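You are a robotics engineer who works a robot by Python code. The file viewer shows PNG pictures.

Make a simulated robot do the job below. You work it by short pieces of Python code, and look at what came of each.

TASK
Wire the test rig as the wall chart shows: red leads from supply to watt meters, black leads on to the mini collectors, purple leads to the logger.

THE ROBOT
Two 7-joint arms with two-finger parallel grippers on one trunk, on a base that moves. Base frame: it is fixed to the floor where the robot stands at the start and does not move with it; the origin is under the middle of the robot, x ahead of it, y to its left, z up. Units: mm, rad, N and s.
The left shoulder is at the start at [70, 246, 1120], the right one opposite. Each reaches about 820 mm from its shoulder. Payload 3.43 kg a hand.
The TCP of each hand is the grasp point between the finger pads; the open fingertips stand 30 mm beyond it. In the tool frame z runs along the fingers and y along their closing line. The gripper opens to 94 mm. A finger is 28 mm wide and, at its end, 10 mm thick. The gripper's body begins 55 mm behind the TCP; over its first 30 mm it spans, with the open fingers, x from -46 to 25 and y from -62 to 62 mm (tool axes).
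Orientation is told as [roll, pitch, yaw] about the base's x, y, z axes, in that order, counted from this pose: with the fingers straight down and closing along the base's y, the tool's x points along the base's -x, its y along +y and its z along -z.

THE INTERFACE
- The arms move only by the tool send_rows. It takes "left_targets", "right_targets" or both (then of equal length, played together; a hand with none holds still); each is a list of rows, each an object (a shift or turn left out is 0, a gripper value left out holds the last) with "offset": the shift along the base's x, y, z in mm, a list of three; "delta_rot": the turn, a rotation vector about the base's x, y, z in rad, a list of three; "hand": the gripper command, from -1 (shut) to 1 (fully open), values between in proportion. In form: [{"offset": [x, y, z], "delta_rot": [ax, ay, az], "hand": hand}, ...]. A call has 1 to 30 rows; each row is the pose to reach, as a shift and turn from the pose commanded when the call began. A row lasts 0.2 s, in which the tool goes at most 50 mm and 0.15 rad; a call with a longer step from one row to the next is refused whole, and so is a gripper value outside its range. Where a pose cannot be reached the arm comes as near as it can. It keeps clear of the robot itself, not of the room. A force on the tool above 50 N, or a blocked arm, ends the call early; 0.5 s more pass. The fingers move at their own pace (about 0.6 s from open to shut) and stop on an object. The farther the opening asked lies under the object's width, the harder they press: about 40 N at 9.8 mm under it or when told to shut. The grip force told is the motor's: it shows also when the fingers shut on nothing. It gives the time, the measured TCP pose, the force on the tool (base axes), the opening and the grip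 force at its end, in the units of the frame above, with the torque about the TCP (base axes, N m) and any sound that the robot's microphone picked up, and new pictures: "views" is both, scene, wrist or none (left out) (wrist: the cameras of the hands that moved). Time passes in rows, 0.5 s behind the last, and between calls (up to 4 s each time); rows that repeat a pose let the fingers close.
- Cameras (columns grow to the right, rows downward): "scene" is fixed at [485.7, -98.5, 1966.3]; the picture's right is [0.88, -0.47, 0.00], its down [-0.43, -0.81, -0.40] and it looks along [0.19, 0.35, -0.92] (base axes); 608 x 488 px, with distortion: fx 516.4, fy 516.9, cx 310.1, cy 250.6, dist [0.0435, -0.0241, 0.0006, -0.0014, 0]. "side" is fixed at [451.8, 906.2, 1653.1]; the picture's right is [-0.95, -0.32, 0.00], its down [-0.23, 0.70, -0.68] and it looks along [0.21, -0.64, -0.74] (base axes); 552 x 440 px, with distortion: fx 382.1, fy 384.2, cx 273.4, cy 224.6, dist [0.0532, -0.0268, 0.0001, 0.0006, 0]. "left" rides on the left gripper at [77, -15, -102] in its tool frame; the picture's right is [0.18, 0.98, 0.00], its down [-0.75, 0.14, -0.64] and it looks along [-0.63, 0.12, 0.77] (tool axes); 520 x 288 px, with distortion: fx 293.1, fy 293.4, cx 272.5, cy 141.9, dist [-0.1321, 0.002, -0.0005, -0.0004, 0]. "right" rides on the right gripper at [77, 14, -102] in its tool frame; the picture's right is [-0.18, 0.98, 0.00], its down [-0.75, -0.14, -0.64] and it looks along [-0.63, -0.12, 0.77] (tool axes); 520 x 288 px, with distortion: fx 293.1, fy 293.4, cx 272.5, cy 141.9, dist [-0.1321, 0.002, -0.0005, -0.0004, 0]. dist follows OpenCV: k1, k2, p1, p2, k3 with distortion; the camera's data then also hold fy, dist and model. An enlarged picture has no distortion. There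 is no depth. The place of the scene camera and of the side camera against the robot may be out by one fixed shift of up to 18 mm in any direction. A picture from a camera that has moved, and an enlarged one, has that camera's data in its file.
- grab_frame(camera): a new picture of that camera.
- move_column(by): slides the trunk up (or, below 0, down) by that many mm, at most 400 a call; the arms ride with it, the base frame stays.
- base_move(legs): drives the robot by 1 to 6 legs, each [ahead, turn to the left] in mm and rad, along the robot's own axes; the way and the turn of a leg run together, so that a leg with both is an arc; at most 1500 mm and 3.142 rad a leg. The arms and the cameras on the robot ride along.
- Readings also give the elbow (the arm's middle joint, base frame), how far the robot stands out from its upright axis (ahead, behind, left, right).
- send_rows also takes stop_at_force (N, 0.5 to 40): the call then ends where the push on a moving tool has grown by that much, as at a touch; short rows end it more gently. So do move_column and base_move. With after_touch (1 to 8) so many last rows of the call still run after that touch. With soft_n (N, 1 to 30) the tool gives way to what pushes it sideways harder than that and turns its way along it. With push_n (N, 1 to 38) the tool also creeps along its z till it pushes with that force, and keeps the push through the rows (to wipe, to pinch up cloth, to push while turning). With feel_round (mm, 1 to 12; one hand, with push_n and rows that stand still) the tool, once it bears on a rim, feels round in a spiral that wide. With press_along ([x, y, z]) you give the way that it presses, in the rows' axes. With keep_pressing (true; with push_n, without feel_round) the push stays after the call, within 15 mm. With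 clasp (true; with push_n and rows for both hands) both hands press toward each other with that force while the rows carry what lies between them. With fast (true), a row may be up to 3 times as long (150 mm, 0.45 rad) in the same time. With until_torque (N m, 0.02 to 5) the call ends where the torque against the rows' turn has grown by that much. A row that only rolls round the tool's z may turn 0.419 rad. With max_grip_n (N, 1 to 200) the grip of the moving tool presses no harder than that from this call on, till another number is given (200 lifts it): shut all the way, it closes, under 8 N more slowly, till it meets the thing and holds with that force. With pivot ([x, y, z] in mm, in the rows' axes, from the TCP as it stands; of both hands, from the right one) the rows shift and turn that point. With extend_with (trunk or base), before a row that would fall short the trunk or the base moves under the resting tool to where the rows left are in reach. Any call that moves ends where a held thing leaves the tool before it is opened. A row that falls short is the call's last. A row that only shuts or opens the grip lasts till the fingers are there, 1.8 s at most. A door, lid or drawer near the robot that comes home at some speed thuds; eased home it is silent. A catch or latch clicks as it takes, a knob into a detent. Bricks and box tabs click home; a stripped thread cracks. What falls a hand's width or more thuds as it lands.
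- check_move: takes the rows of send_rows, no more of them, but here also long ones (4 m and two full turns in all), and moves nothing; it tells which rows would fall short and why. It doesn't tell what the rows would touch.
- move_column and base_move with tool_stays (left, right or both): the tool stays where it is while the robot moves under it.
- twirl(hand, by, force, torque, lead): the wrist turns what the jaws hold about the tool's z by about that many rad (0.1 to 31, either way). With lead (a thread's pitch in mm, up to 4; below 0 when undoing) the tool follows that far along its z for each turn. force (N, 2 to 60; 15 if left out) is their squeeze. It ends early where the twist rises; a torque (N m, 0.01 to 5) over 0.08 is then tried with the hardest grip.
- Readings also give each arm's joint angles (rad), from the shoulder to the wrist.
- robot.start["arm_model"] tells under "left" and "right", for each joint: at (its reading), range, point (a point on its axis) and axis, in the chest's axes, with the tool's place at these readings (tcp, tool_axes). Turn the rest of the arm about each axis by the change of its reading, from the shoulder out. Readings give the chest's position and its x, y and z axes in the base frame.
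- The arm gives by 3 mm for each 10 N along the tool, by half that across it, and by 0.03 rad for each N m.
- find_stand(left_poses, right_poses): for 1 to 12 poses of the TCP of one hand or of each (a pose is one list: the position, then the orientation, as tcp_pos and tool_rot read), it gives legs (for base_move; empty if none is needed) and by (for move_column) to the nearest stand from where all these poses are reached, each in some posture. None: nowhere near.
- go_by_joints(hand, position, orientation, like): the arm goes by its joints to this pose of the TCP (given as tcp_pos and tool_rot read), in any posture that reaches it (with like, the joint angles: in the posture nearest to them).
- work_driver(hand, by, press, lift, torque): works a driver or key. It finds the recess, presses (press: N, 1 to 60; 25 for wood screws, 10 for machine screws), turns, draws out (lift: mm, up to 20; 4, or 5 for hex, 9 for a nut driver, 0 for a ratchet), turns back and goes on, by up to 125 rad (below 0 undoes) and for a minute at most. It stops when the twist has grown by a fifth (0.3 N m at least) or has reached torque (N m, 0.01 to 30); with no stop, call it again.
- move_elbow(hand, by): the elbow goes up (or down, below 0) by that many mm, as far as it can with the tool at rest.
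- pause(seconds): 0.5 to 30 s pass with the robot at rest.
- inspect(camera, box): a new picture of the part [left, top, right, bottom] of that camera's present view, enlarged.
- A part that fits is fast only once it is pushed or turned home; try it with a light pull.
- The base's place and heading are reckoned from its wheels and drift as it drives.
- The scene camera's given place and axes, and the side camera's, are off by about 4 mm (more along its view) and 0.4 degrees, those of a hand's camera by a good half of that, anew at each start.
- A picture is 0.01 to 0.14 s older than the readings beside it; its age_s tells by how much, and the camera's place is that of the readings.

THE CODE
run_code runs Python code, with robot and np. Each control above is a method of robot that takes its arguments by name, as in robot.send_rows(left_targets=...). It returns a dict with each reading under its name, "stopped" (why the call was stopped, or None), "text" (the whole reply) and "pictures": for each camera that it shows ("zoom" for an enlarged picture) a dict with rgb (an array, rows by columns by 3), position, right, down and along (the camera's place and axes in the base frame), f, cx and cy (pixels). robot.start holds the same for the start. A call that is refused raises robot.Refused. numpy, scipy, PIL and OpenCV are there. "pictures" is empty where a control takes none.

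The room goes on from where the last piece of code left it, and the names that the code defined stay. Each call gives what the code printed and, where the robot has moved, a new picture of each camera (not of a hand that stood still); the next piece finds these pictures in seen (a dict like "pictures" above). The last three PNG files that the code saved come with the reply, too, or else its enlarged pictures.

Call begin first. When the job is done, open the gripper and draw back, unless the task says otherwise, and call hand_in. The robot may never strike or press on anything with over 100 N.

Request:
begin()

```text
The code runs in /workdir/runs/start0.
clock: 0.0
left_tcp_pos: [363.7, 480.4, 1166.2]
left_tool_rot: [0.002, -0.001, -0.002]
left_wrist_force: [0.4, -0.2, 0.3]
left_moment: [0.01, -0.04, 0.02]
left_grip_width: 94.2
left_finger_force: 0.1
left_joint angles: [2.96, -0.127, -0.829, 1.765, 0.707, -1.614, -0.384]
left_elbow: [140.5, 229.8, 1403.6]
right_tcp_pos: [528.0, -364.3, 1143.4]
right_tool_rot: [-0.001, 0.0, 0.0]
right_wrist_force: [-0.6, 0.6, -1.0]
right_moment: [0.03, -0.02, 0.01]
right_grip_width: 93.9
right_finger_force: 0.1
right_joint angles: [2.751, 0.077, -0.253, 1.386, 0.513, -1.623, 0.216]
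right_elbow: [208.9, -274.5, 1376.2]
trunk travel left (down, up): [-700.0, 140.0]
robot x, y, heading: [-3.6, 1.2, 0.0]
stands out: [577.0, 272.0, 542.0, 425.0]
chest position: [-0.2, -0.2, 1120.1]
chest axes: [[1.0, 0.0, -0.0001], [0.0, 1.0, 0.0], [0.0001, 0.0, 1.0]]
at 0 s; pictures: scene, right, left, side
```

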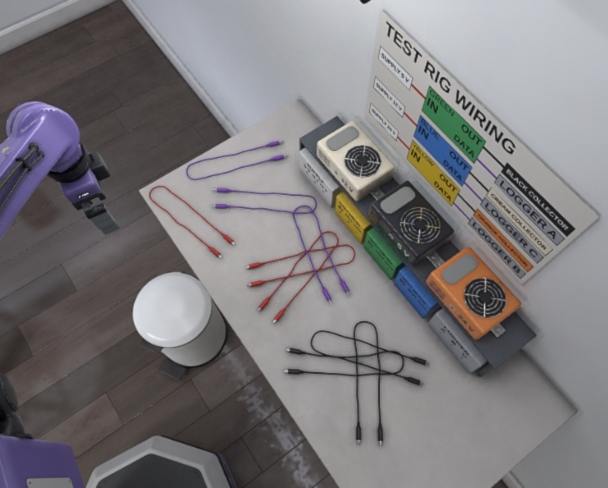

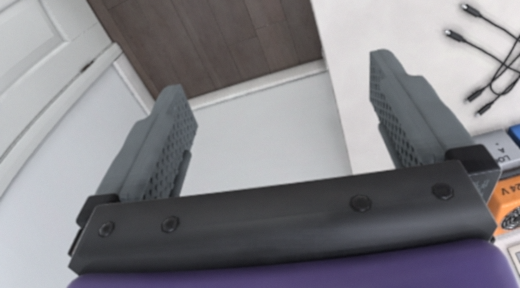

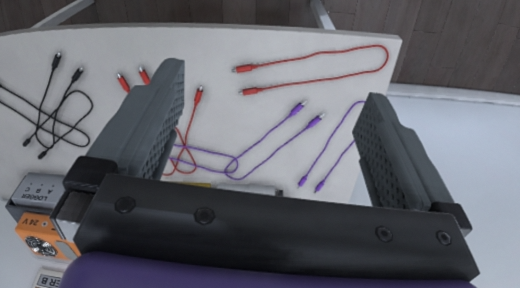

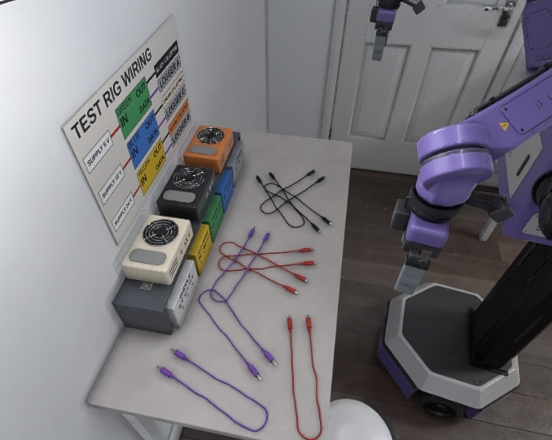

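```python
import numpy as np, cv2, json
from PIL import Image
print(robot.start.keys())
print(robot.start['arm_model'])
def save(p,name):
    Image.fromarray(np.asarray(p['rgb']).astype(np.uint8)).save(name)
r=robot.inspect(camera='scene',box=[360,0,608,290]); print(r['text']); save(r['pictures']['zoom'],'a.png')
print({k:v for k,v in r['pictures']['zoom'].items() if k!='rgb'})
r=robot.inspect(camera='side',box=[50,10,230,250]); save(r['pictures']['zoom'],'b.png')
r=robot.inspect(camera='scene',box=[290,110,540,380]); save(r['pictures']['zoom'],'c.png')
```

```text
dict_keys(['stopped', 'text', 'clock', 'left_tcp_pos', 'left_tool_rot', 'left_wrist_force', 'left_moment', 'left_grip_width', 'left_finger_force', 'left_joint angles', 'left_elbow', 'right_tcp_pos', 'right_tool_rot', 'right_wrist_force', 'right_moment', 'right_grip_width', 'right_finger_force', 'right_joint angles', 'right_elbow', 'trunk travel left (down, up)', 'robot x, y, heading', 'stands out', 'chest position', 'chest axes', 'pictures', 'arm_model'])
{'left': {'at': [2.96008, -0.12776, -0.82973, 1.764, 0.70703, -1.61426, -0.3838], 'range': [[-1.15192, 2.96706], [-0.40143, 2.56563], [-2.56563, 2.56563], [0.03491, 2.51327], [-2.86234, 2.86234], [-2.86234, 2.86234], [-3.00197, 3.00197]], 'point': [[69.9, 177.0, 0.1], [69.9, 246.3, 0.1], [85.4, 235.2, 84.8], [141.9, 231.1, 281.7], [218.8, 311.0, 286.8], [363.0, 479.9, 237.6], [363.1, 479.9, 182.6]], 'axis': [[0.0, -1.0, 0.0], [-0.9836, 0.0, 0.1804], [-0.1789, 0.1275, -0.9756], [-0.7101, 0.6696, 0.2177], [-0.634, -0.7425, 0.2162], [0.3228, -0.8036, 0.5001], [-0.0015, -0.0007, 1.0]], 'slides': [False, False, False, False, False, False, False], 'tcp': [363.3, 480.0, 47.6], 'tool_axes': [[-1.0, 0.001, -0.0015], [0.001, 1.0, 0.0007], [0.0015, 0.0007, -1.0]]}, 'right':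 {'at': [2.74994, 0.07627, -0.25237, 1.38614, 0.51243, -1.62228, 0.21677], 'range': [[-1.15192, 2.96706], [-0.40143, 2.56563], [-2.56563, 2.56563], [0.03491, 2.51327], [-2.86234, 2.86234], [-2.86234, 2.86234], [-3.00197, 3.00197]], 'point': [[69.9, -177.1, 0.1], [69.9, -246.3, 0.1], [102.9, -252.9, 80.1], [206.3, -275.8, 255.5], [313.5, -304.3, 261.8], [527.8, -363.2, 213.8], [527.9, -363.2, 158.8]], 'axis': [[0.0, -1.0, 0.0], [0.9244, 0.0, -0.3815], [0.3804, -0.0763, 0.9217], [0.259, 0.9655, -0.027], [0.9425, -0.2588, -0.2113], [0.1864, -0.8457, -0.5], [0.0003, -0.0001, -1.0]], 'slides': [False, False, False, False, False, False, False], 'tcp': [527.9, -363.2, 23.8], 'tool_axes': [[-1.0, 0.0, -0.0003], [0.0, 1.0, -0.0001], [0.0003, -0.0001, -1.0]]}}
1.69 times; it has an f, cx and cy of its own
{'position': array([ 485.7,  -98.5, 1966.3]), 'right': array([ 0.8832, -0.469 ,  0.    ]), 'down': array([-0.4302, -0.8102, -0.3981]), 'along': array([ 0.1867,  0.3516, -0.9173]), 'f': 873.0, 'cx': 82.8, 'cy': 419.8, 'age_s': 0.058}
at 0 s; pictures: a.png, b.png, c.png
```

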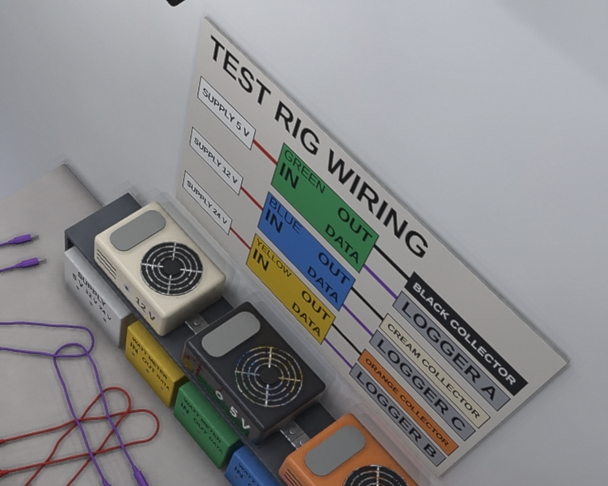

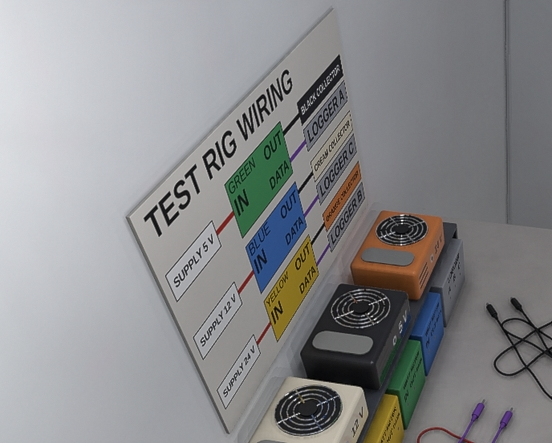

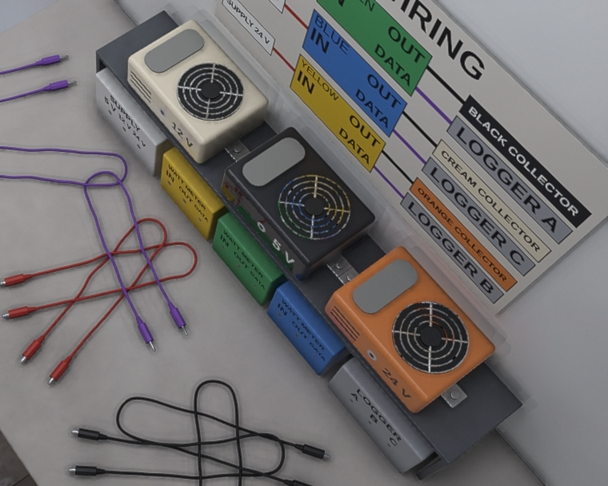

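```python
for k,p in robot.start['pictures'].items(): print(k,{a:b for a,b in p.items() if a!='rgb'})
def zoom(cam,box,name=None):
    r=robot.inspect(camera=cam,box=[int(b) for b in box]); p=r['pictures']['zoom']
    if name: save(p,name)
    return p
z1=zoom('scene',[200,210,370,340],'a.png')
z2=zoom('scene',[275,310,445,450],'b.png')
z3=zoom('scene',[140,130,300,270],'c.png')
```

```text
scene {'position': array([ 485.7,  -98.5, 1966.3]), 'right': array([ 0.8832, -0.469 ,  0.    ]), 'down': array([-0.4302, -0.8102, -0.3981]), 'along': array([ 0.1867,  0.3516, -0.9173]), 'f': 516.4, 'cx': 310.1, 'cy': 250.6, 'fy': 516.9, 'dist': array([ 0.0435, -0.0241,  0.0006, -0.0014,  0.    ]), 'model': 'radial', 'age_s': 0.058}
right {'position': array([ 451.2, -348.1, 1244.8]), 'right': array([ 0.1846,  0.9828, -0.001 ]), 'down': array([ 0.7543, -0.1409,  0.6412]), 'along': array([ 0.6301, -0.1191, -0.7674]), 'f': 293.1, 'cx': 272.5, 'cy': 141.9, 'fy': 293.4, 'dist': array([-0.1321,  0.002 , -0.0005, -0.0004,  0.    ]), 'model': 'radial', 'age_s': 0.029}
left {'position': array([ 285.4,  466. , 1270. ]), 'right': array([-0.1842,  0.9829,  0.0019]), 'down': array([0.753 , 0.1399, 0.6431]), 'along': array([ 0.6318,  0.12  , -0.7658]), 'f': 293.1, 'cx': 272.5, 'cy': 141.9, 'fy': 293.4, 'dist': array([-0.1321,  0.002 , -0.0005, -0.0004,  0.    ]), 'model': 'radial', 'age_s': 0.048}
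side {'position': array([ 451.8,  906.2, 1653.1]), 'right': array([-0.9482, -0.3175,  0.    ]), 'down': array([-0.2342,  0.6994, -0.6753]), 'along': array([ 0.2144, -0.6404, -0.7375]), 'f': 382.1, 'cx': 273.4, 'cy': 224.6, 'fy': 384.2, 'dist': array([ 0.0532, -0.0268,  0.0001,  0.0006,  0.    ]), 'model': 'radial', 'age_s': 0.087}
at 0 s; pictures: a.png, b.png, c.png
```

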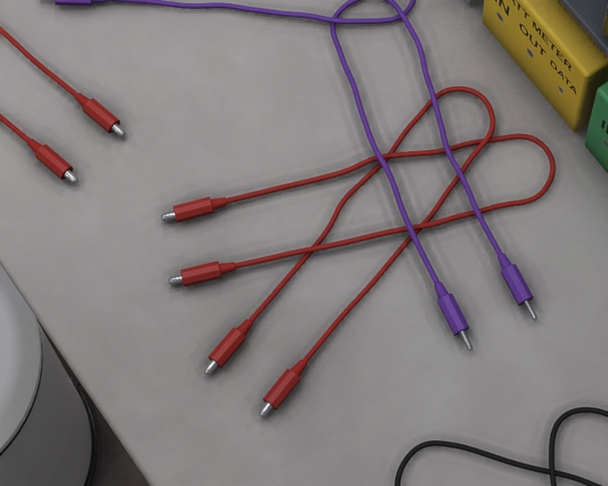

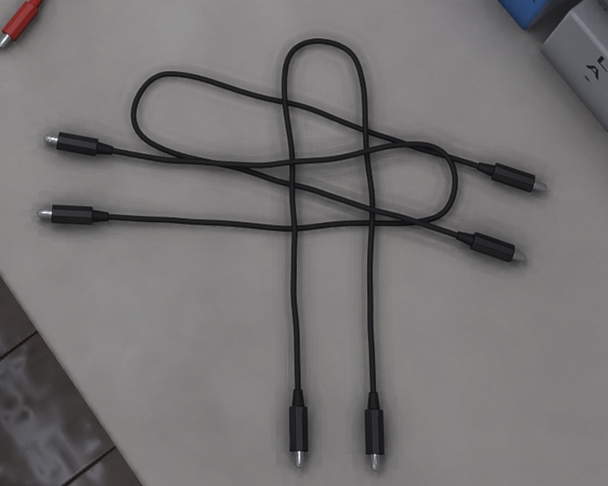

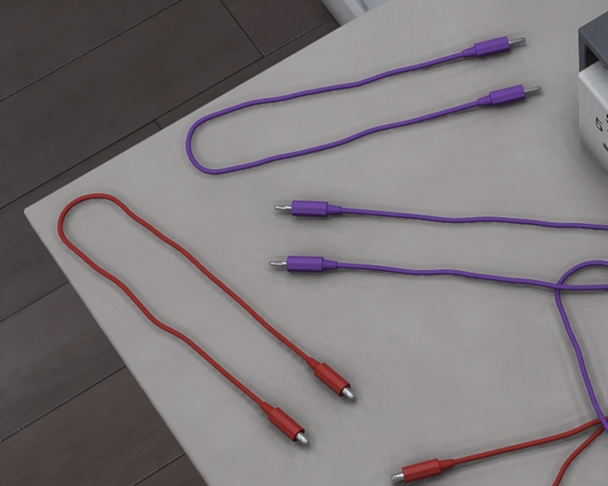

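```python
def ray(p,uv):
    u,v=uv
    fx=p['f']; fy=p.get('fy',fx)
    if 'dist' in p and p['dist'] is not None:
        K=np.array([[fx,0,p['cx']],[0,fy,p['cy']],[0,0,1.]])
        x,y=cv2.undistortPointsIter(np.array([[[u,v]]],float),K,np.array(p['dist'],float),None,None,(cv2.TERM_CRITERIA_COUNT|cv2.TERM_CRITERIA_EPS,50,1e-9))[0,0]
    else:
        x=(u-p['cx'])/fx; y=(v-p['cy'])/fy
    d=np.array(p['right'])*x+np.array(p['down'])*y+np.array(p['along'])
    return np.array(p['position'],float), d/np.linalg.norm(d)
def proj(p,X):
    X=np.asarray(X,float)
    d=X-np.array(p['position'])
    z=d@np.array(p['along']); x=d@np.array(p['right'])/z; y=d@np.array(p['down'])/z
    if 'dist' in p and p['dist'] is not None:
        k1,k2,p1,p2,k3=p['dist']; r2=x*x+y*y; s=1+k1*r2+k2*r2**2+k3*r2**3
        x,y=x*s+2*p1*x*y+p2*(r2+2*x*x), y*s+p1*(r2+2*y*y)+2*p2*x*y
    return np.stack([p['cx']+p['f']*x,p['cy']+p.get('fy',p['f'])*y],-1)
def onplane(p,uv,val,ax=2):
    o,d=ray(p,uv); t=(val-o[ax])/d[ax]; return o+t*d
def tri(*obs):
    A=np.zeros((3,3));b=np.zeros(3);rs=[]
    for p,uv in obs:
        o,d=ray(p,uv); M=np.eye(3)-np.outer(d,d); A+=M;b+=M@o;rs.append((o,M))
    X=np.linalg.solve(A,b)
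    return X,[round(float(np.linalg.norm(M@(X-o))),2) for o,M in rs]
np.set_printoptions(precision=2,suppress=True,linewidth=150)
s1=zoom('side',[190,215,330,325],'a.png')
s2=zoom('side',[240,160,350,245],'b.png')
s3=zoom('side',[100,115,260,345],'c.png')
```

```text
at 0 s; pictures: a.png, b.png, c.png
```

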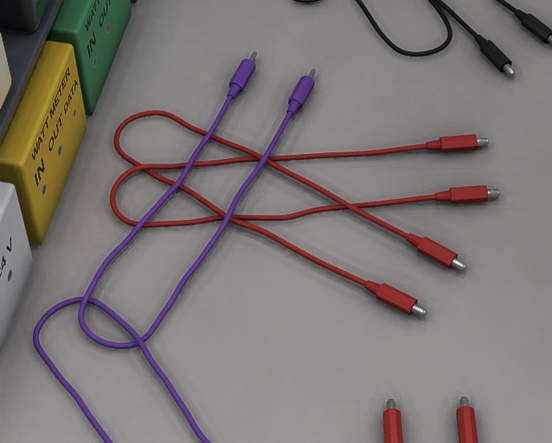

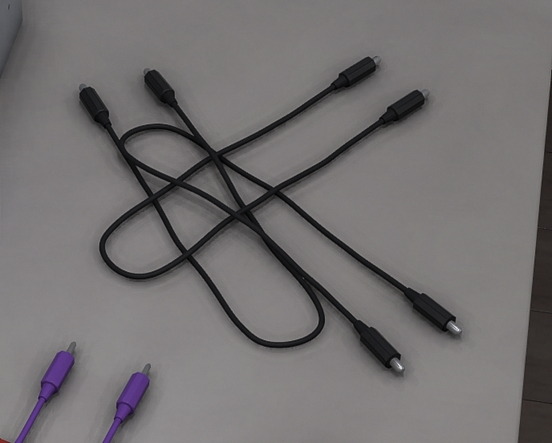

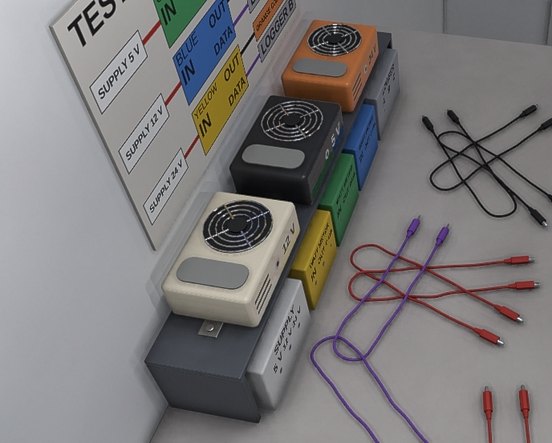

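```python
for a,b in [((163,217),(425,313)),((169,281),(465,267)),((207,373),(498,194)),((262,415),(488,141)),((470,349),(314,69)),((535,318),(254,52))]:
    print(tri((z1,a),(s1,b)))
for a,b in [((44,139),(402,374)),((38,214),(461,335)),((299,469),(428,91)),((375,471),(380,58)),((548,187),(81,84)),((527,259),(147,69))]:
    print(tri((z2,a),(s2,b)))
S=robot.start['pictures']['scene']; D=robot.start['pictures']['side']
print(tri((S,(139,190)),(D,(322,470))))
print(tri((S,(301,97)),(D,(87,403))))
print(tri((S,(578,411)),(D,(222,131))))
```

```text
(array([562.94, 378.5 , 808.16]), [0.66, 0.66])
(array([547.3 , 335.4 , 807.97]), [0.44, 0.44])
(array([541.92, 267.36, 805.23]), [0.78, 0.78])
(array([560.56, 224.89, 806.86]), [1.17, 1.17])
(array([700.46, 200.47, 808.38]), [0.72, 0.72])
(array([748.61, 198.96, 808.76]), [0.49, 0.49])
(array([558.26, 157.18, 804.07]), [0.85, 0.85])
(array([532.68, 116.1 , 804.42]), [1.35, 1.35])
(array([602.57, -93.24, 806.84]), [1.38, 1.38])
(array([ 641.9 , -115.63,  807.78]), [1.65, 1.65])
(array([825.96, -22.07, 810.42]), [1.79, 1.79])
(array([789.97, -53.52, 808.24]), [2.05, 2.05])
(array([412.56, 723.72, 773.94]), [0.71, 0.71])
(array([913.72, 769.66, 805.62]), [5.48, 5.48])
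(array([1058.31, -255.08,  786.53]), [3.93, 3.93])
at 0 s; pictures: none, as the robot has not moved
```

```python
for n,uv in [('tabFL',(139,190)),('tabBL',(301,97)),('tabBR',(578,411)),('tabF',(336,487)),('tabR',(493,487))]:
    print(n,onplane(S,uv,800))
for n,uv in [('tabBL',(87,403)),('tabBR',(222,131)),('tabFR',(351,142)),('tabF',(327,439))]:
    print(n,onplane(D,uv,800))
print('bin',tri((S,(172,310)),(D,(352,440))))
for uv in [(159,436),(217,455),(96,467),(233,487)]: print('base',onplane(S,uv,250))
for uv in [(390,300),(387,345),(428,284),(420,390)]: print('base side',onplane(D,uv,250))
zoom('side',[330,230,552,440],'a.png'); zoom('side',[370,200,470,310],'b.png'); zoom('scene',[50,150,150,250],'c.png')
```

```text
tabFL [413.47 705.76 800.  ]
tabBL [921.55 776.58 800.  ]
tabBR [1056.04 -252.91  800.  ]
tabF [ 523.76 -140.16  800.  ]
tabR [ 806.66 -288.92  800.  ]
tabBL [910.6  768.28 800.  ]
tabBR [1044.3  -235.45  800.  ]
tabFR [ 556.66 -322.79  800.  ]
tabF [416.93 675.72 800.  ]
bin (array([326.14, 537.86, 369.56]), [2.23, 2.23])
base [125.96 225.09 250.  ]
base [262.35  89.64 250.  ]
base [-72.46 232.71 250.  ]
base [269.19 -14.22 250.  ]
base side [260.41 -62.9  250.  ]
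base side [248.07 140.72 250.  ]
base side [ 115.69 -195.89  250.  ]
base side [118.53 270.76 250.  ]
at 0 s; pictures: a.png, b.png, c.png
```

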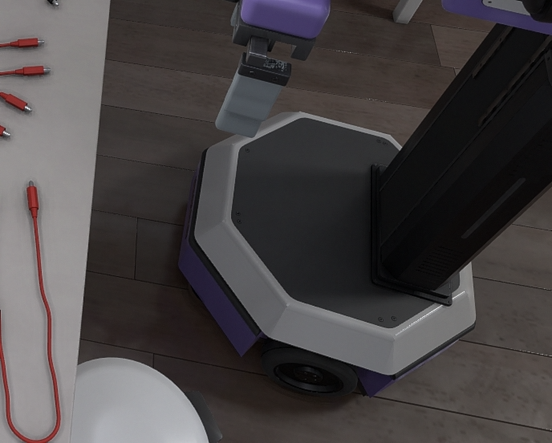

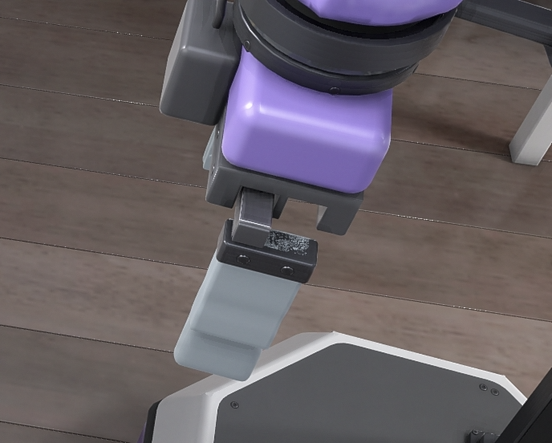

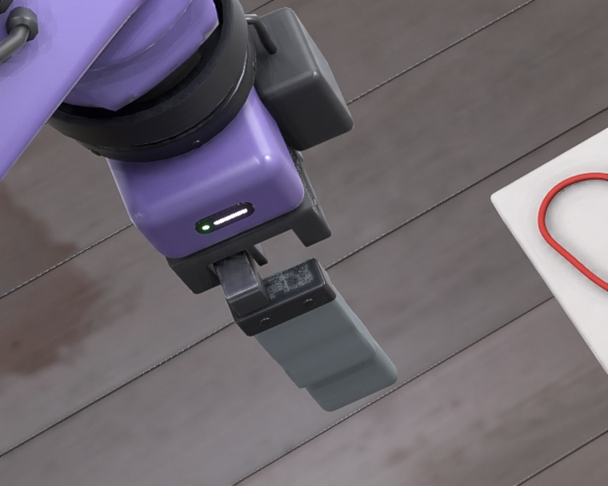

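```python
from scipy.spatial.transform import Rotation as Rot
TH=0.138
def Rz(a): return Rot.from_euler('z',a).as_matrix()
def T(X): return Rz(-TH)@np.asarray(X,float)   # base -> table frame
def B(X): return Rz(TH)@np.asarray(X,float)
for n,uv,z in [('pedal',(160,371),40),('pedal',(180,380),40),('bin l',(133,312),370),('bin r',(211,308),370),('bin n',(172,348),370),('bin f',(172,272),370),('bin foot',(190,367),0),('bin foot',(226,335),0)]:
    print(n,T(onplane(S,uv,z)))
print(T([413.47,705.76,800]),T([523.76,-140.16,800]),T([556.66,-322.79,800]),T([416.93,675.72,800]),T([921.55,776.58,800]),T([1056.04,-252.91,800]))
zoom('left',[0,0,260,144],'a.png'); zoom('left',[260,0,520,144],'b.png'); zoom('side',[70,340,220,440],'c.png')
```

```text
pedal [229.2  445.82  40.  ]
pedal [271.92 374.51  40.  ]
bin l [291.87 554.93 370.  ]
bin r [498.68 420.75 370.  ]
bin n [334.17 381.36 370.  ]
bin f [459.6  601.57 370.  ]
bin foot [322.04 405.32   0.  ]
bin foot [496.09 429.66   0.  ]
[506.63 642.17 800.  ] [ 499.5  -210.88  800.  ] [ 506.96 -396.3   800.  ] [505.92 611.94 800.  ] [1019.62  642.43  800.  ] [1011.21 -395.78  800.  ]
at 0 s; pictures: a.png, b.png, c.png
```

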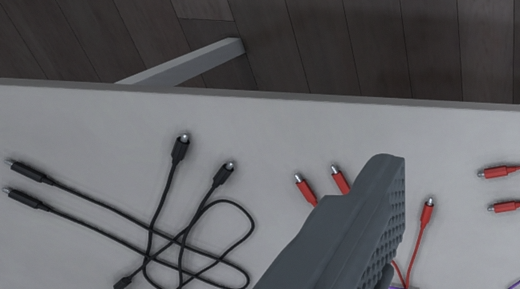

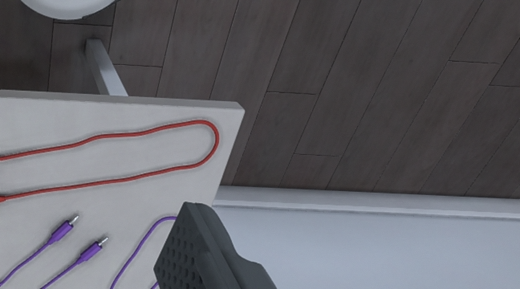

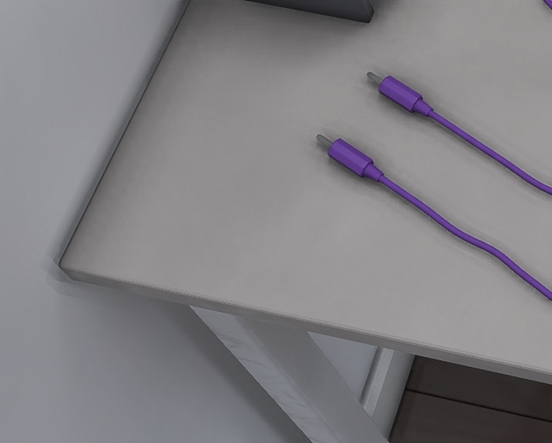

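```python
g=B([255,15,0])[:2]; d=g-np.array([-3.6,1.2]); a=np.arctan2(d[1],d[0]); L=np.linalg.norm(d); print(g,a,L)
r=robot.base_move(legs=[[0,float(a)],[float(L),0],[0,float(TH-a)]],stop_at_force=15)
print(r['text'])
```

```text
[250.51  49.94] 0.1894875331555793 258.7435847548037
clock: 8.1
left_tcp_pos: [551.9, 571.2, 1166.3]
left_tool_rot: [0.003, -0.001, 0.134]
left_wrist_force: [0.5, -0.1, 0.1]
left_moment: [0.03, -0.01, 0.0]
left_grip_width: 94.2
left_finger_force: 0.0
left_joint angles: [2.96, -0.127, -0.829, 1.763, 0.707, -1.614, -0.384]
left_elbow: [366.3, 295.2, 1401.1]
right_tcp_pos: [828.7, -241.5, 1142.9]
right_tool_rot: [-0.001, -0.001, 0.135]
right_wrist_force: [0.0, -0.6, -0.5]
right_moment: [0.01, 0.01, 0.0]
right_grip_width: 93.9
right_finger_force: 0.0
right_joint angles: [2.749, 0.077, -0.253, 1.386, 0.513, -1.621, 0.216]
right_elbow: [496.6, -196.8, 1372.7]
trunk travel left (down, up): [-700.0, 140.0]
robot x, y, heading: [252.6, 46.4, 0.13]
stands out: [577.0, 272.0, 541.0, 426.0]
chest position: [254.7, 47.7, 1119.0]
chest axes: [[0.9911, 0.1331, 0.0], [-0.1331, 0.9911, 0.0006], [0.0001, -0.0006, 1.0]]
at 8 s; pictures: scene, right, left, side
```

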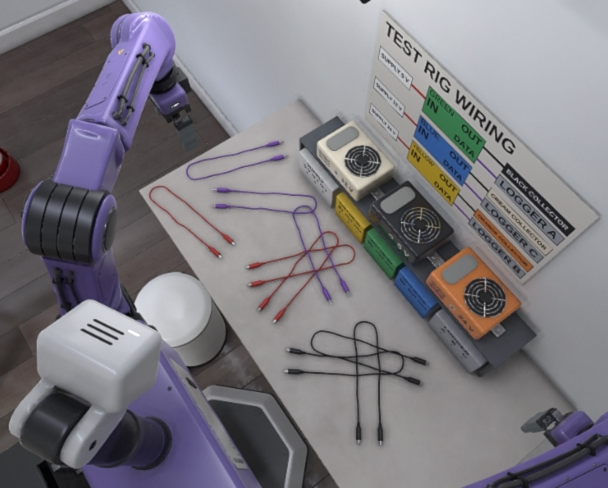

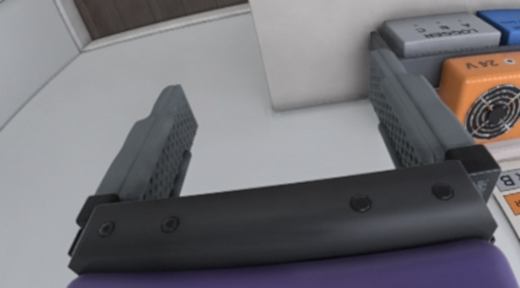

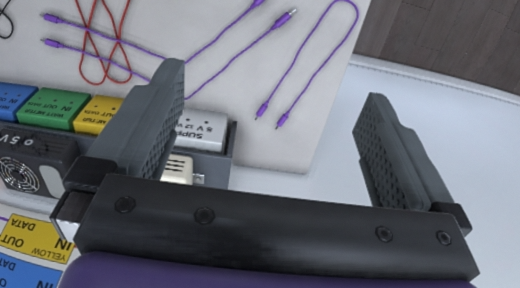

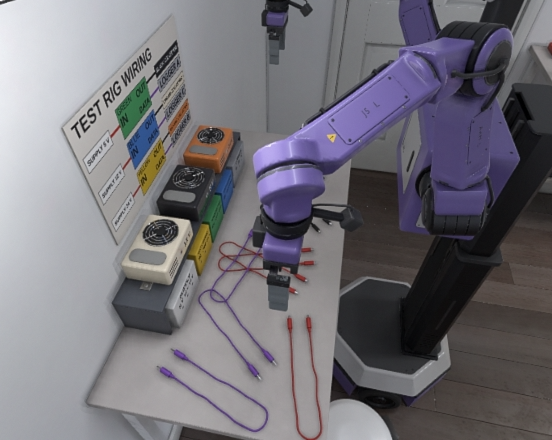

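```python
R0=np.diag([-1.,1.,-1.])
def Rrpy(rpy): return Rot.from_euler('xyz',rpy).as_matrix()@R0
def rpyR(R): return Rot.from_matrix(R@R0).as_euler('xyz')
def Rtool(psi=0,phi=0,roll=0):
    # table-frame yaw psi, forward tilt phi, roll about the horizontal forward axis (deg)
    return Rz(TH+np.radians(psi))@Rot.from_euler('x',np.radians(roll)).as_matrix()@Rot.from_euler('y',-np.radians(phi)).as_matrix()@R0
ST={}
def upd(r):
    for k,v in r.items():
        if k not in('text','pictures'): ST[k]=v
    return r
upd(r)
def pose(h): return np.array(ST[h+'_tcp_pos'],float),Rrpy(ST[h+'_tool_rot'])
def show(h):
    p,R=pose(h); e=np.degrees(Rot.from_matrix(Rz(-TH)@R@R0).as_euler('xyz'))
    print(h,'uvz',T(p),'rpy',e,'F',T(ST[h+'_wrist_force']),'M',T(ST[h+'_moment']),'w',ST[h+'_grip_width'],'gf',ST[h+'_finger_force'],'q',np.array(ST[h+'_joint angles']),'stop',ST['stopped'])
def mkrows(h,wps,step=30,rstep=0.12,hand=None):
    # wps: list of (pos base, R); rows relative to the measured pose
    p0,Q0=pose(h); rows=[]; pp,QQ=p0,Q0
    for p,Q in wps:
        rv=Rot.from_matrix(Q@QQ.T).as_rotvec()
        n=max(1,int(np.ceil(max(np.linalg.norm(p-pp)/step,np.linalg.norm(rv)/rstep))))
        for i in range(1,n+1):
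            t=i/n; pi=pp+(p-pp)*t; Qi=Rot.from_rotvec(rv*t).as_matrix()@QQ
            rows.append((pi,Qi))
        pp,QQ=p,Q
    return rows
def rel(rows,p0,Q0,hand=None):
    out=[]
    for p,Q in rows:
        d={'offset':[float(x) for x in p-p0],'delta_rot':[float(x) for x in Rot.from_matrix(Q@Q0.T).as_rotvec()]}
        if hand is not None: d['hand']=float(hand)
        out.append(d)
    return out
def go(h,wps,step=30,rstep=0.12,hand=None,verbose=True,**kw):
    rows=mkrows(h,wps,step,rstep); p0,Q0=pose(h)
    for i in range(0,len(rows),30):
        ch=rows[i:i+30]
        r=upd(robot.send_rows(**{h+'_targets':rel(ch,p0,Q0,hand)},**kw))
        p0,Q0=ch[-1]
        if r['stopped']: print('STOPPED',r['stopped']); break
    extra=[l for l in r['text'].split('\n') if not any(l.startswith(k) for k in ('clock','left_','right_','trunk','robot x','stands','chest'))]
    if extra: print(extra)
    if verbose: show(h)
    return r
def chk(h,wps):
    p0,Q0=pose(h); rows=mkrows(h,wps,100,0.4)
    r=robot.check_move(**{h+'_targets':rel(rows,p0,Q0)}); print(r['text']); return r
zoom('side',[235,140,375,320],'a.png')
chk('left',[(B([680,380,960]),Rtool(0,35))])
chk('left',[(B([680,380,960]),Rtool(0,35)),(B([680,0,960]),Rtool(0,35))])
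print(robot.find_stand(left_poses=[list(B([850,v,860]))+[0,-0.35,TH] for v in (430,200,-50)]+[list(B([560,v,830]))+[0,-0.35,TH+2] for v in (430,200)])['text'])
```

```text
every row is in reach
left hand would fall short: row 4, 5, 6, 7 (row 4: joint 1, 4 at its end (1 is at the shoulder); short by 48.0 mm and 0.0 rad; another posture of the arm reaches the last pose; with extend_with the robot looks for a place from which the rows are in reach)
legs: [[0.0, -0.785], [106.1, 0.0], [0.0, 0.785]]
by: 100.0
at 8 s; pictures: scene, side, a.png
```

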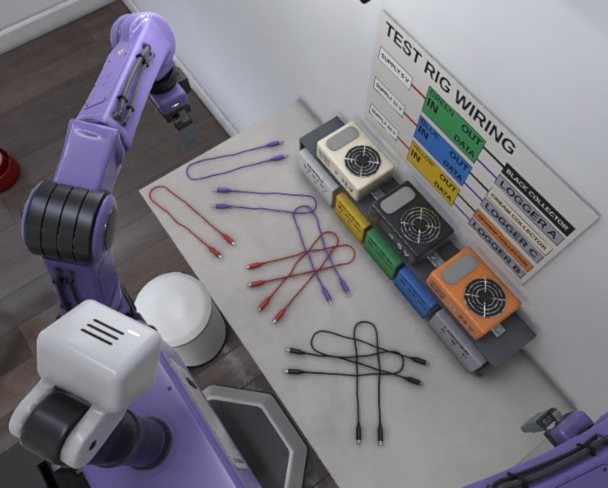

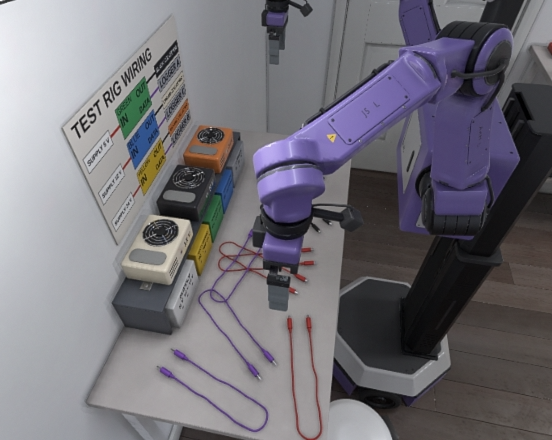

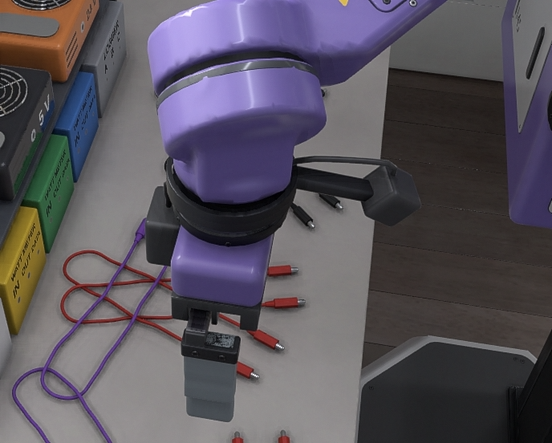

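```python
from scipy.optimize import least_squares
AM=robot.start['arm_model']
def fk_chest(h,q):
    m=AM[h]; R=np.eye(3); t=np.zeros(3); pts=[]
    for i in range(7):
        a=np.array(m['axis'][i]); a=a/np.linalg.norm(a); p=np.array(m['point'][i])
        pts.append(R@p+t)
        Ri=Rot.from_rotvec(a*(q[i]-m['at'][i])).as_matrix()
        t=t+R@(p-Ri@p); R=R@Ri
    return R@np.array(m['tcp'])+t, R@np.array(m['tool_axes']).T, pts
def chest(): return np.array(ST['chest position']),np.array(ST['chest axes']).T
def fk(h,q,dz=0):
    c,C=chest(); p,R,pts=fk_chest(h,q); c=c+[0,0,dz]
    return c+C@p,C@R,[c+C@x for x in pts]
for h in('left','right'):
    p,R,pts=fk(h,ST[h+'_joint angles']); print(p,pose(h)[0],pts[3],ST[h+'_elbow'],np.linalg.norm(pts[3]-pts[1]),np.linalg.norm(pts[5]-pts[3]),np.linalg.norm(p-pts[5]))
def ik(h,p,R,q0,dz=0,w=0.5,qref=None):
    rg=np.array(AM[h]['range']); lo,hi=rg[:,0]+0.02,rg[:,1]-0.02
    q0=np.clip(q0,lo+1e-3,hi-1e-3); qr=q0 if qref is None else np.array(qref)
    def f(q):
        pp,RR,_=fk(h,q,dz); return np.r_[pp-p,200*Rot.from_matrix(RR@R.T).as_rotvec(),w*(q-qr)]
    s=least_squares(f,q0,bounds=(lo,hi),max_nfev=60); return s.x,np.linalg.norm(s.fun[:6])
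def iks(h,p,R,n=20,dz=0,seed=0):
    rg=np.array(AM[h]['range']); rs=np.random.RandomState(seed); out=[]
    for i in range(n):
        q,e=ik(h,p,R,rs.uniform(rg[:,0],rg[:,1]),dz)
        if e<1: out.append(q)
    return out
import time; t=time.time()
for dz in (0,120):
  print(dz)
  for q in iks('left',B([850,200,860]),Rtool(0,20),14,dz):
    print(q,T(fk('left',q,dz)[2][3]))
print(time.time()-t)
```

```text
[ 551.27  571.82 1166.96] [ 551.9  571.2 1166.3] [ 364.62  295.67 1400.84] [366.3, 295.2, 1401.1] 291.05746790080474 335.75394024488986 190.0002907237812
[ 826.47 -242.25 1142.13] [ 828.7 -241.5 1142.9] [ 496.15 -198.54 1374.19] [496.6, -196.8, 1372.7] 291.0425331906372 335.7659128213569 190.00005992724326
0
[ 1.7   0.74  1.19  1.66  0.98  1.25 -2.46] [ 562.93  431.57 1137.41]
[ 1.84  0.68  1.    1.66 -1.41 -1.13  1.35] [ 566.72  420.53 1166.73]
[ 2.29 -0.37 -0.14  1.66  0.9  -0.44 -0.35] [ 552.4   156.19 1276.66]
[ 2.1   0.47  0.61  1.66  1.5   0.81 -2.3 ] [ 572.25  373.07 1232.2 ]
[ 1.88  0.66  0.94  1.66 -1.39 -1.08  1.34] [ 567.82  415.72 1176.42]
[ 1.7   0.74  1.18  1.66  0.99  1.25 -2.46] [ 563.08  431.24 1138.51]
[ 1.65  0.75  1.25  1.66  0.94  1.29 -2.49] [ 561.56  434.13 1127.83]
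120
[ 1.56  0.6   1.    1.48  0.99  0.94 -2.27] [ 583.9   398.84 1219.49]
[ 1.75  0.44  0.69  1.48 -1.53 -0.71  1.38] [ 599.58  364.49 1265.  ]
[ 1.95 -0.32 -0.16  1.48  1.03 -0.24 -0.58] [ 596.55  169.39 1314.72]
[ 1.84  0.32  0.5   1.48  1.43  0.56 -2.07] [ 606.37  334.06 1289.23]
[ 1.63  0.55  0.89  1.48 -1.62 -0.86  1.38] [ 589.9   388.88 1235.96]
[ 1.6   0.57  0.93  1.48  1.04  0.89 -2.24] [ 587.48  393.26 1229.26]
[ 1.51  0.62  1.07  1.48  0.94  0.98 -2.3 ] [ 580.59  403.21 1210.7 ]
3.1614208221435547
at 8 s; pictures: none, as the robot has not moved
```

```python
r=upd(robot.move_column(by=90)); show('left'); print(ST['chest position'])
r=go('left',[(B([690,400,1050]),Rtool(0,20)),(B([740,330,930]),Rtool(0,45))],views='wrist')
print(ST['chest position'],ST['left_elbow'])
```

```text
left uvz [ 625.89  491.68 1256.4 ] rpy [ 0.17  0.06 -0.23] F [ 0.04 -0.41  0.8 ] M [-0.04 -0.   -0.03] w 94.2 gf 0.1 q [ 2.96 -0.13 -0.83  1.76  0.71 -1.61 -0.39] stop None
[256.0, 48.3, 1209.8]
["left joints allow a turn about the tool's z of: [3.316, -5.061]"]
left uvz [739.65 327.97 930.8 ] rpy [  0.11 -45.09  -0.23] F [-0.17  0.93 -0.6 ] M [ 0.01 -0.04 -0.01] w 94.2 gf 0.0 q [ 2.43  1.05  0.08  2.28  0.02  0.8  -1.44] stop None
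[255.5, 48.0, 1209.8] [375.6, 565.8, 1302.8]
at 13 s; pictures: scene, right, left, side
```

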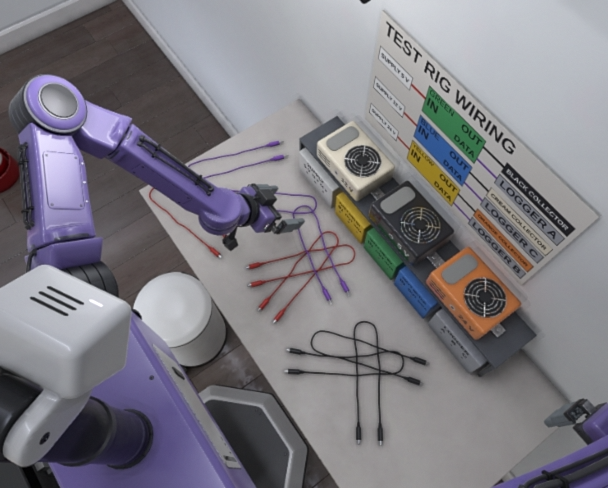

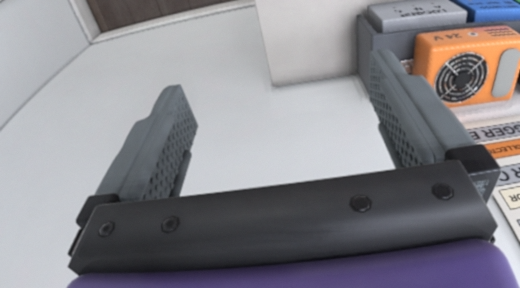

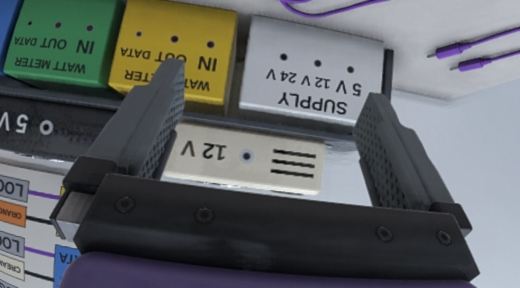

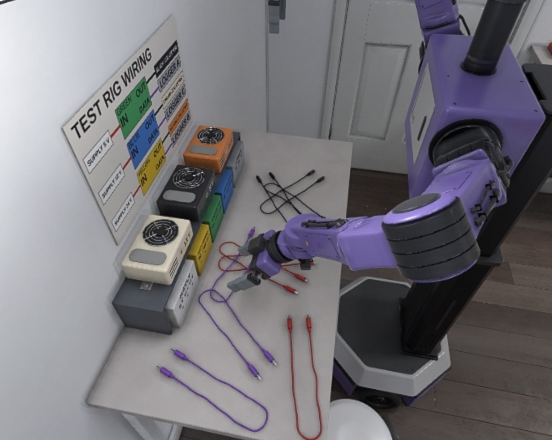

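```python
def flip(p):
    q=dict(p); im=np.asarray(p['rgb']); H,W=im.shape[:2]
    q['rgb']=im[::-1,::-1].copy(); q['right']=-np.array(p['right']); q['down']=-np.array(p['down']); q['cx']=W-1-p['cx']; q['cy']=H-1-p['cy']
    if 'dist' in p: d=np.array(p['dist']).copy(); d[2:4]*=-1; q['dist']=d
    return q
SZ={'scene':(608,488),'side':(552,440),'left':(520,288),'right':(520,288)}
def frame(cam): return robot.grab_frame(camera=cam)['pictures'][cam]
def zat(cam,X,k=6,name=None,p=None):
    # enlarged picture centred on base point X
    p=p or frame(cam); W,H=SZ[cam]; u,v=proj(p,X); w,h=W/k,H/k
    l=int(round(np.clip(u-w/2,0,W-w))); t=int(round(np.clip(v-h/2,0,H-h)))
    z=zoom(cam,[l,t,min(W,l+int(np.ceil(w))),min(H,t+int(np.ceil(h)))])
    if cam in('left','right'):
        z=flip(z); z['tcp']=pose(cam)
    if name: save(z,name)
    return z
def zbox(cam,box,name=None):
    z=zoom(cam,box)
    if cam in('left','right'): z=flip(z); z['tcp']=pose(cam)
    if name: save(z,name)
    return z
a1=zbox('left',[230,15,400,125],'a.png'); a2=zbox('left',[90,0,250,100],'b.png'); a3=zbox('left',[170,110,330,200],'c.png')
print({k:v for k,v in a1.items() if k!='rgb'},a1['rgb'].shape)
```

```text
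{'position': array([563.9, 395.2, 948.6]), 'right': array([ 0.26, -0.96,  0.13]), 'down': array([-0.06, -0.15, -0.99]), 'along': array([ 0.96,  0.25, -0.09]), 'f': 722.7, 'cx': 371.7, 'cy': -42.39999999999998, 'age_s': 0.023, 'tcp': (array([687.5, 426.6, 930.8]), array([[-0.7 , -0.14,  0.7 ],
       [-0.09,  0.99,  0.1 ],
       [-0.71,  0.  , -0.71]]))} (289, 520, 3)
at 13 s; pictures: a.png, b.png, c.png
```

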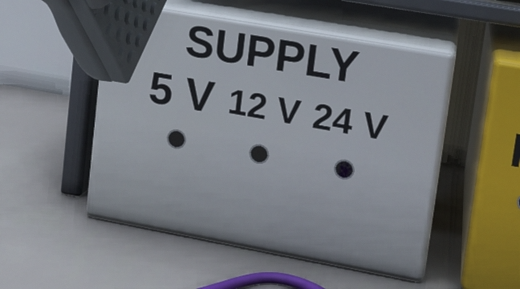

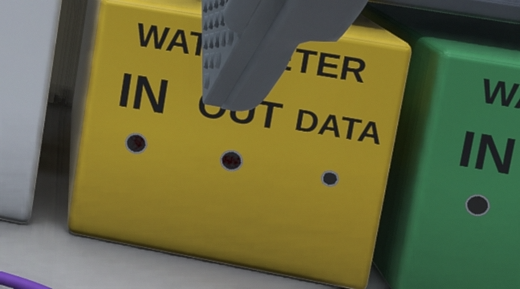

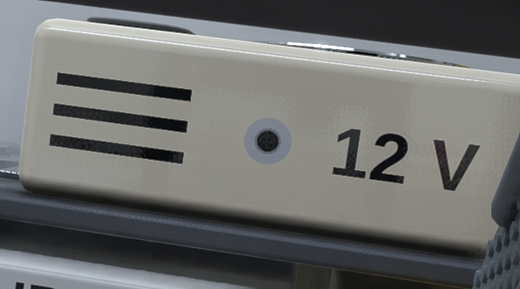

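```python
V1=flip(frame('left')); V1['tcp']=pose('left')
r=go('left',[(B([740,200,930]),Rtool(0,45))])
V2=flip(frame('left')); V2['tcp']=pose('left')
Image.fromarray(V2['rgb']).resize((1040,576),Image.LANCZOS).save('a.png')
Image.fromarray(V1['rgb']).resize((1040,576),Image.LANCZOS).save('b.png')
```

```text
["left joints allow a turn about the tool's z of: [2.443, -5.585]"]
left uvz [741.15 200.65 929.6 ] rpy [ -0.17 -44.92   0.29] F [ 0.01  0.1  -0.1 ] M [-0.01  0.01 -0.02] w 94.2 gf 0.1 q [ 2.09  0.68  0.51  2.28  0.11  1.13 -1.31] stop None
at 15 s; pictures: scene, left, side, a.png, b.png
```

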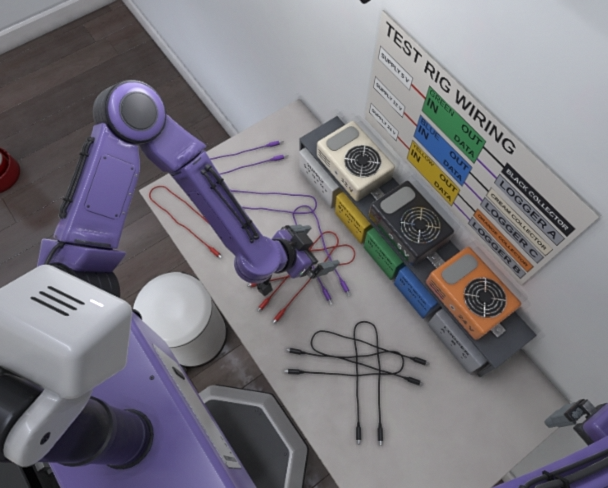

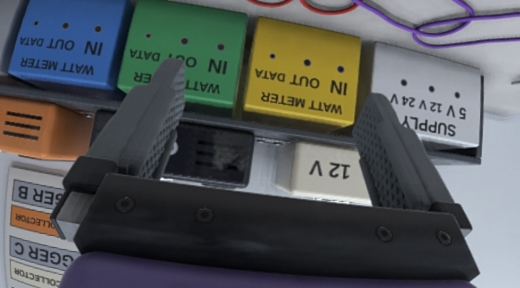

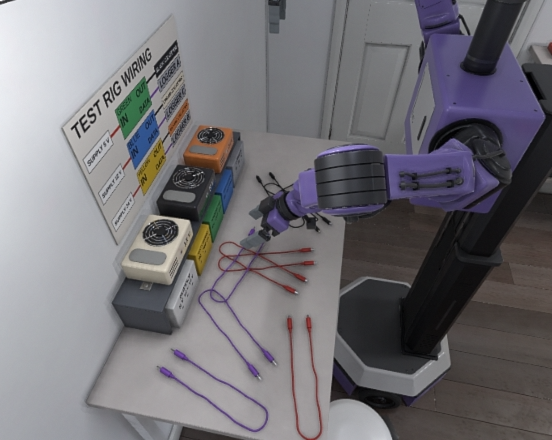

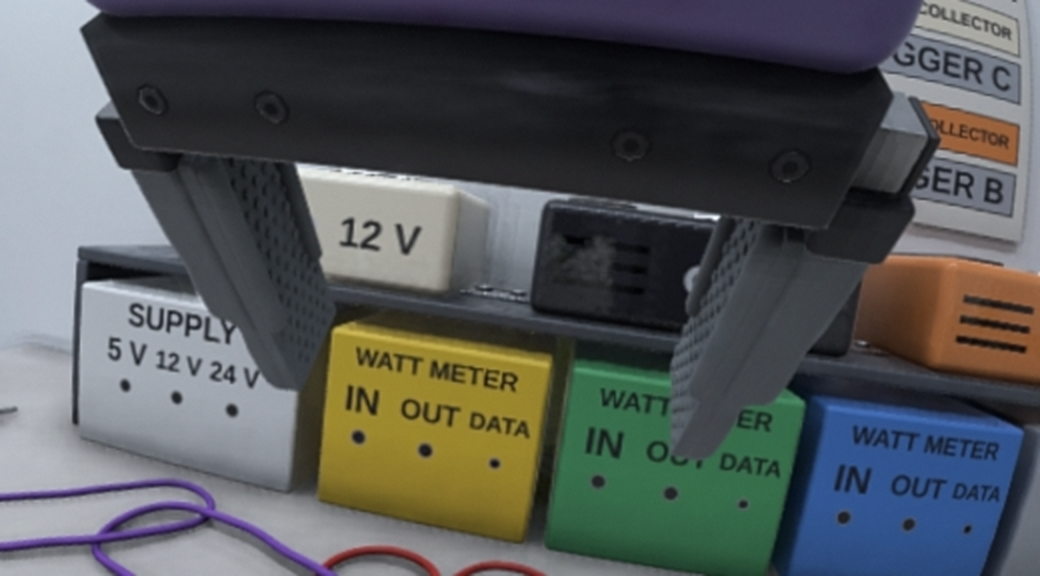

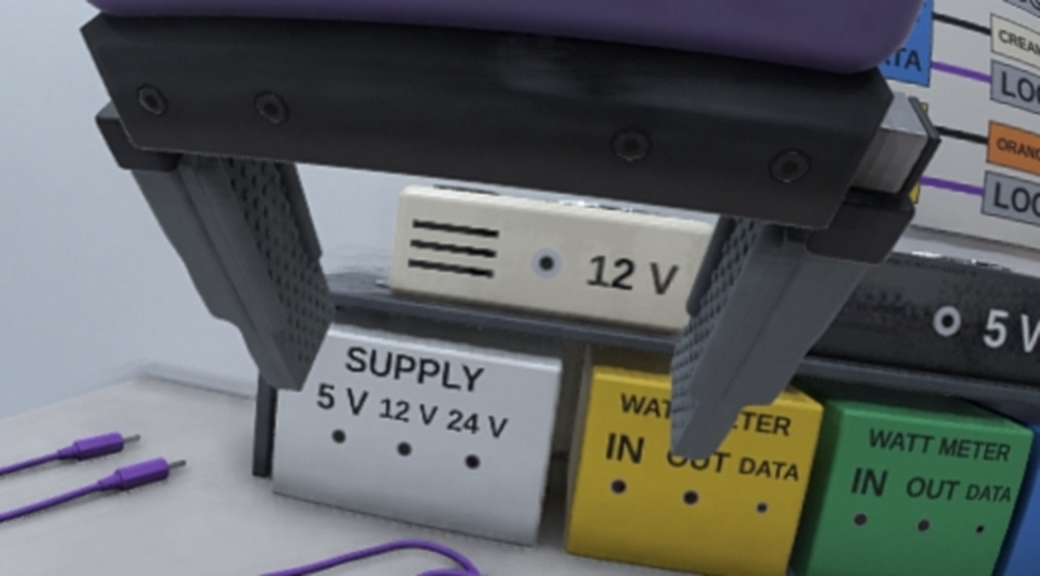

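```python
h2=lambda x,y:((x+.5)/2-.5,(y+.5)/2-.5)
SK={}
for n,a,b in [('S5',(339,436),(125,385)),('S12',(404,449),(177,397)),('S24',(472,461),(232,410)),('YI',(619,487),(359,437)),('YO',(690,497),(425,450)),('YD',(762,508),(494,463)),('GI',(860,519),(598,481)),('GO',(923,525),(670,493)),('GD',(980,529),(743,504)),('CK',(946,321),(697,281))]:
    X,e=tri((V1,h2(*a)),(V2,h2(*b))); SK[n]=T(X); print(n,T(X),e)
def Tray(p,uv):
    o,d=ray(p,uv); return T(o),T(d)
def onT(p,uv,val,ax):
    o,d=Tray(p,uv); return o+d*(val-o[ax])/d[ax]
uf=np.mean([SK[n][0] for n in SK if n!='CK'])
for n,b in [('BI',(843,517)),('BO',(908,524)),('BD',(967,528))]:
    SK[n]=onT(V2,h2(*b),uf,0); print(n,SK[n])
SK['CC']=onT(V1,h2(546,263),SK['CK'][0],0); print(SK['CC'])
print('bottom',tri((V1,h2(274,491)),(V2,h2(79,436)))[0][2],tri((V1,h2(567,552)),(V2,h2(319,500)))[0][2])
```

```text
S5 [879.46 412.85 841.22] [0.28, 0.28]
S12 [880.54 379.46 840.7 ] [0.05, 0.05]
S24 [880.11 345.52 840.77] [0.28, 0.28]
YI [879.05 275.11 840.66] [0.0, 0.0]
YO [879.26 241.59 840.66] [0.17, 0.17]
YD [877.72 207.66 840.92] [0.05, 0.05]
GI [878.63 158.39 840.63] [0.05, 0.05]
GO [877.74 124.81 840.78] [0.1, 0.1]
GD [877.43  90.5  840.67] [0.0, 0.0]
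CK [895.2  126.11 938.4 ] [0.0, 0.0]
BI [878.88  40.84 840.02]
BO [878.88   6.47 839.92]
BD [878.88 -27.95 840.18]
[895.2  324.07 938.96]
bottom 803.9239543160511 802.2152943494184
at 15 s; pictures: none, as the robot has not moved
```

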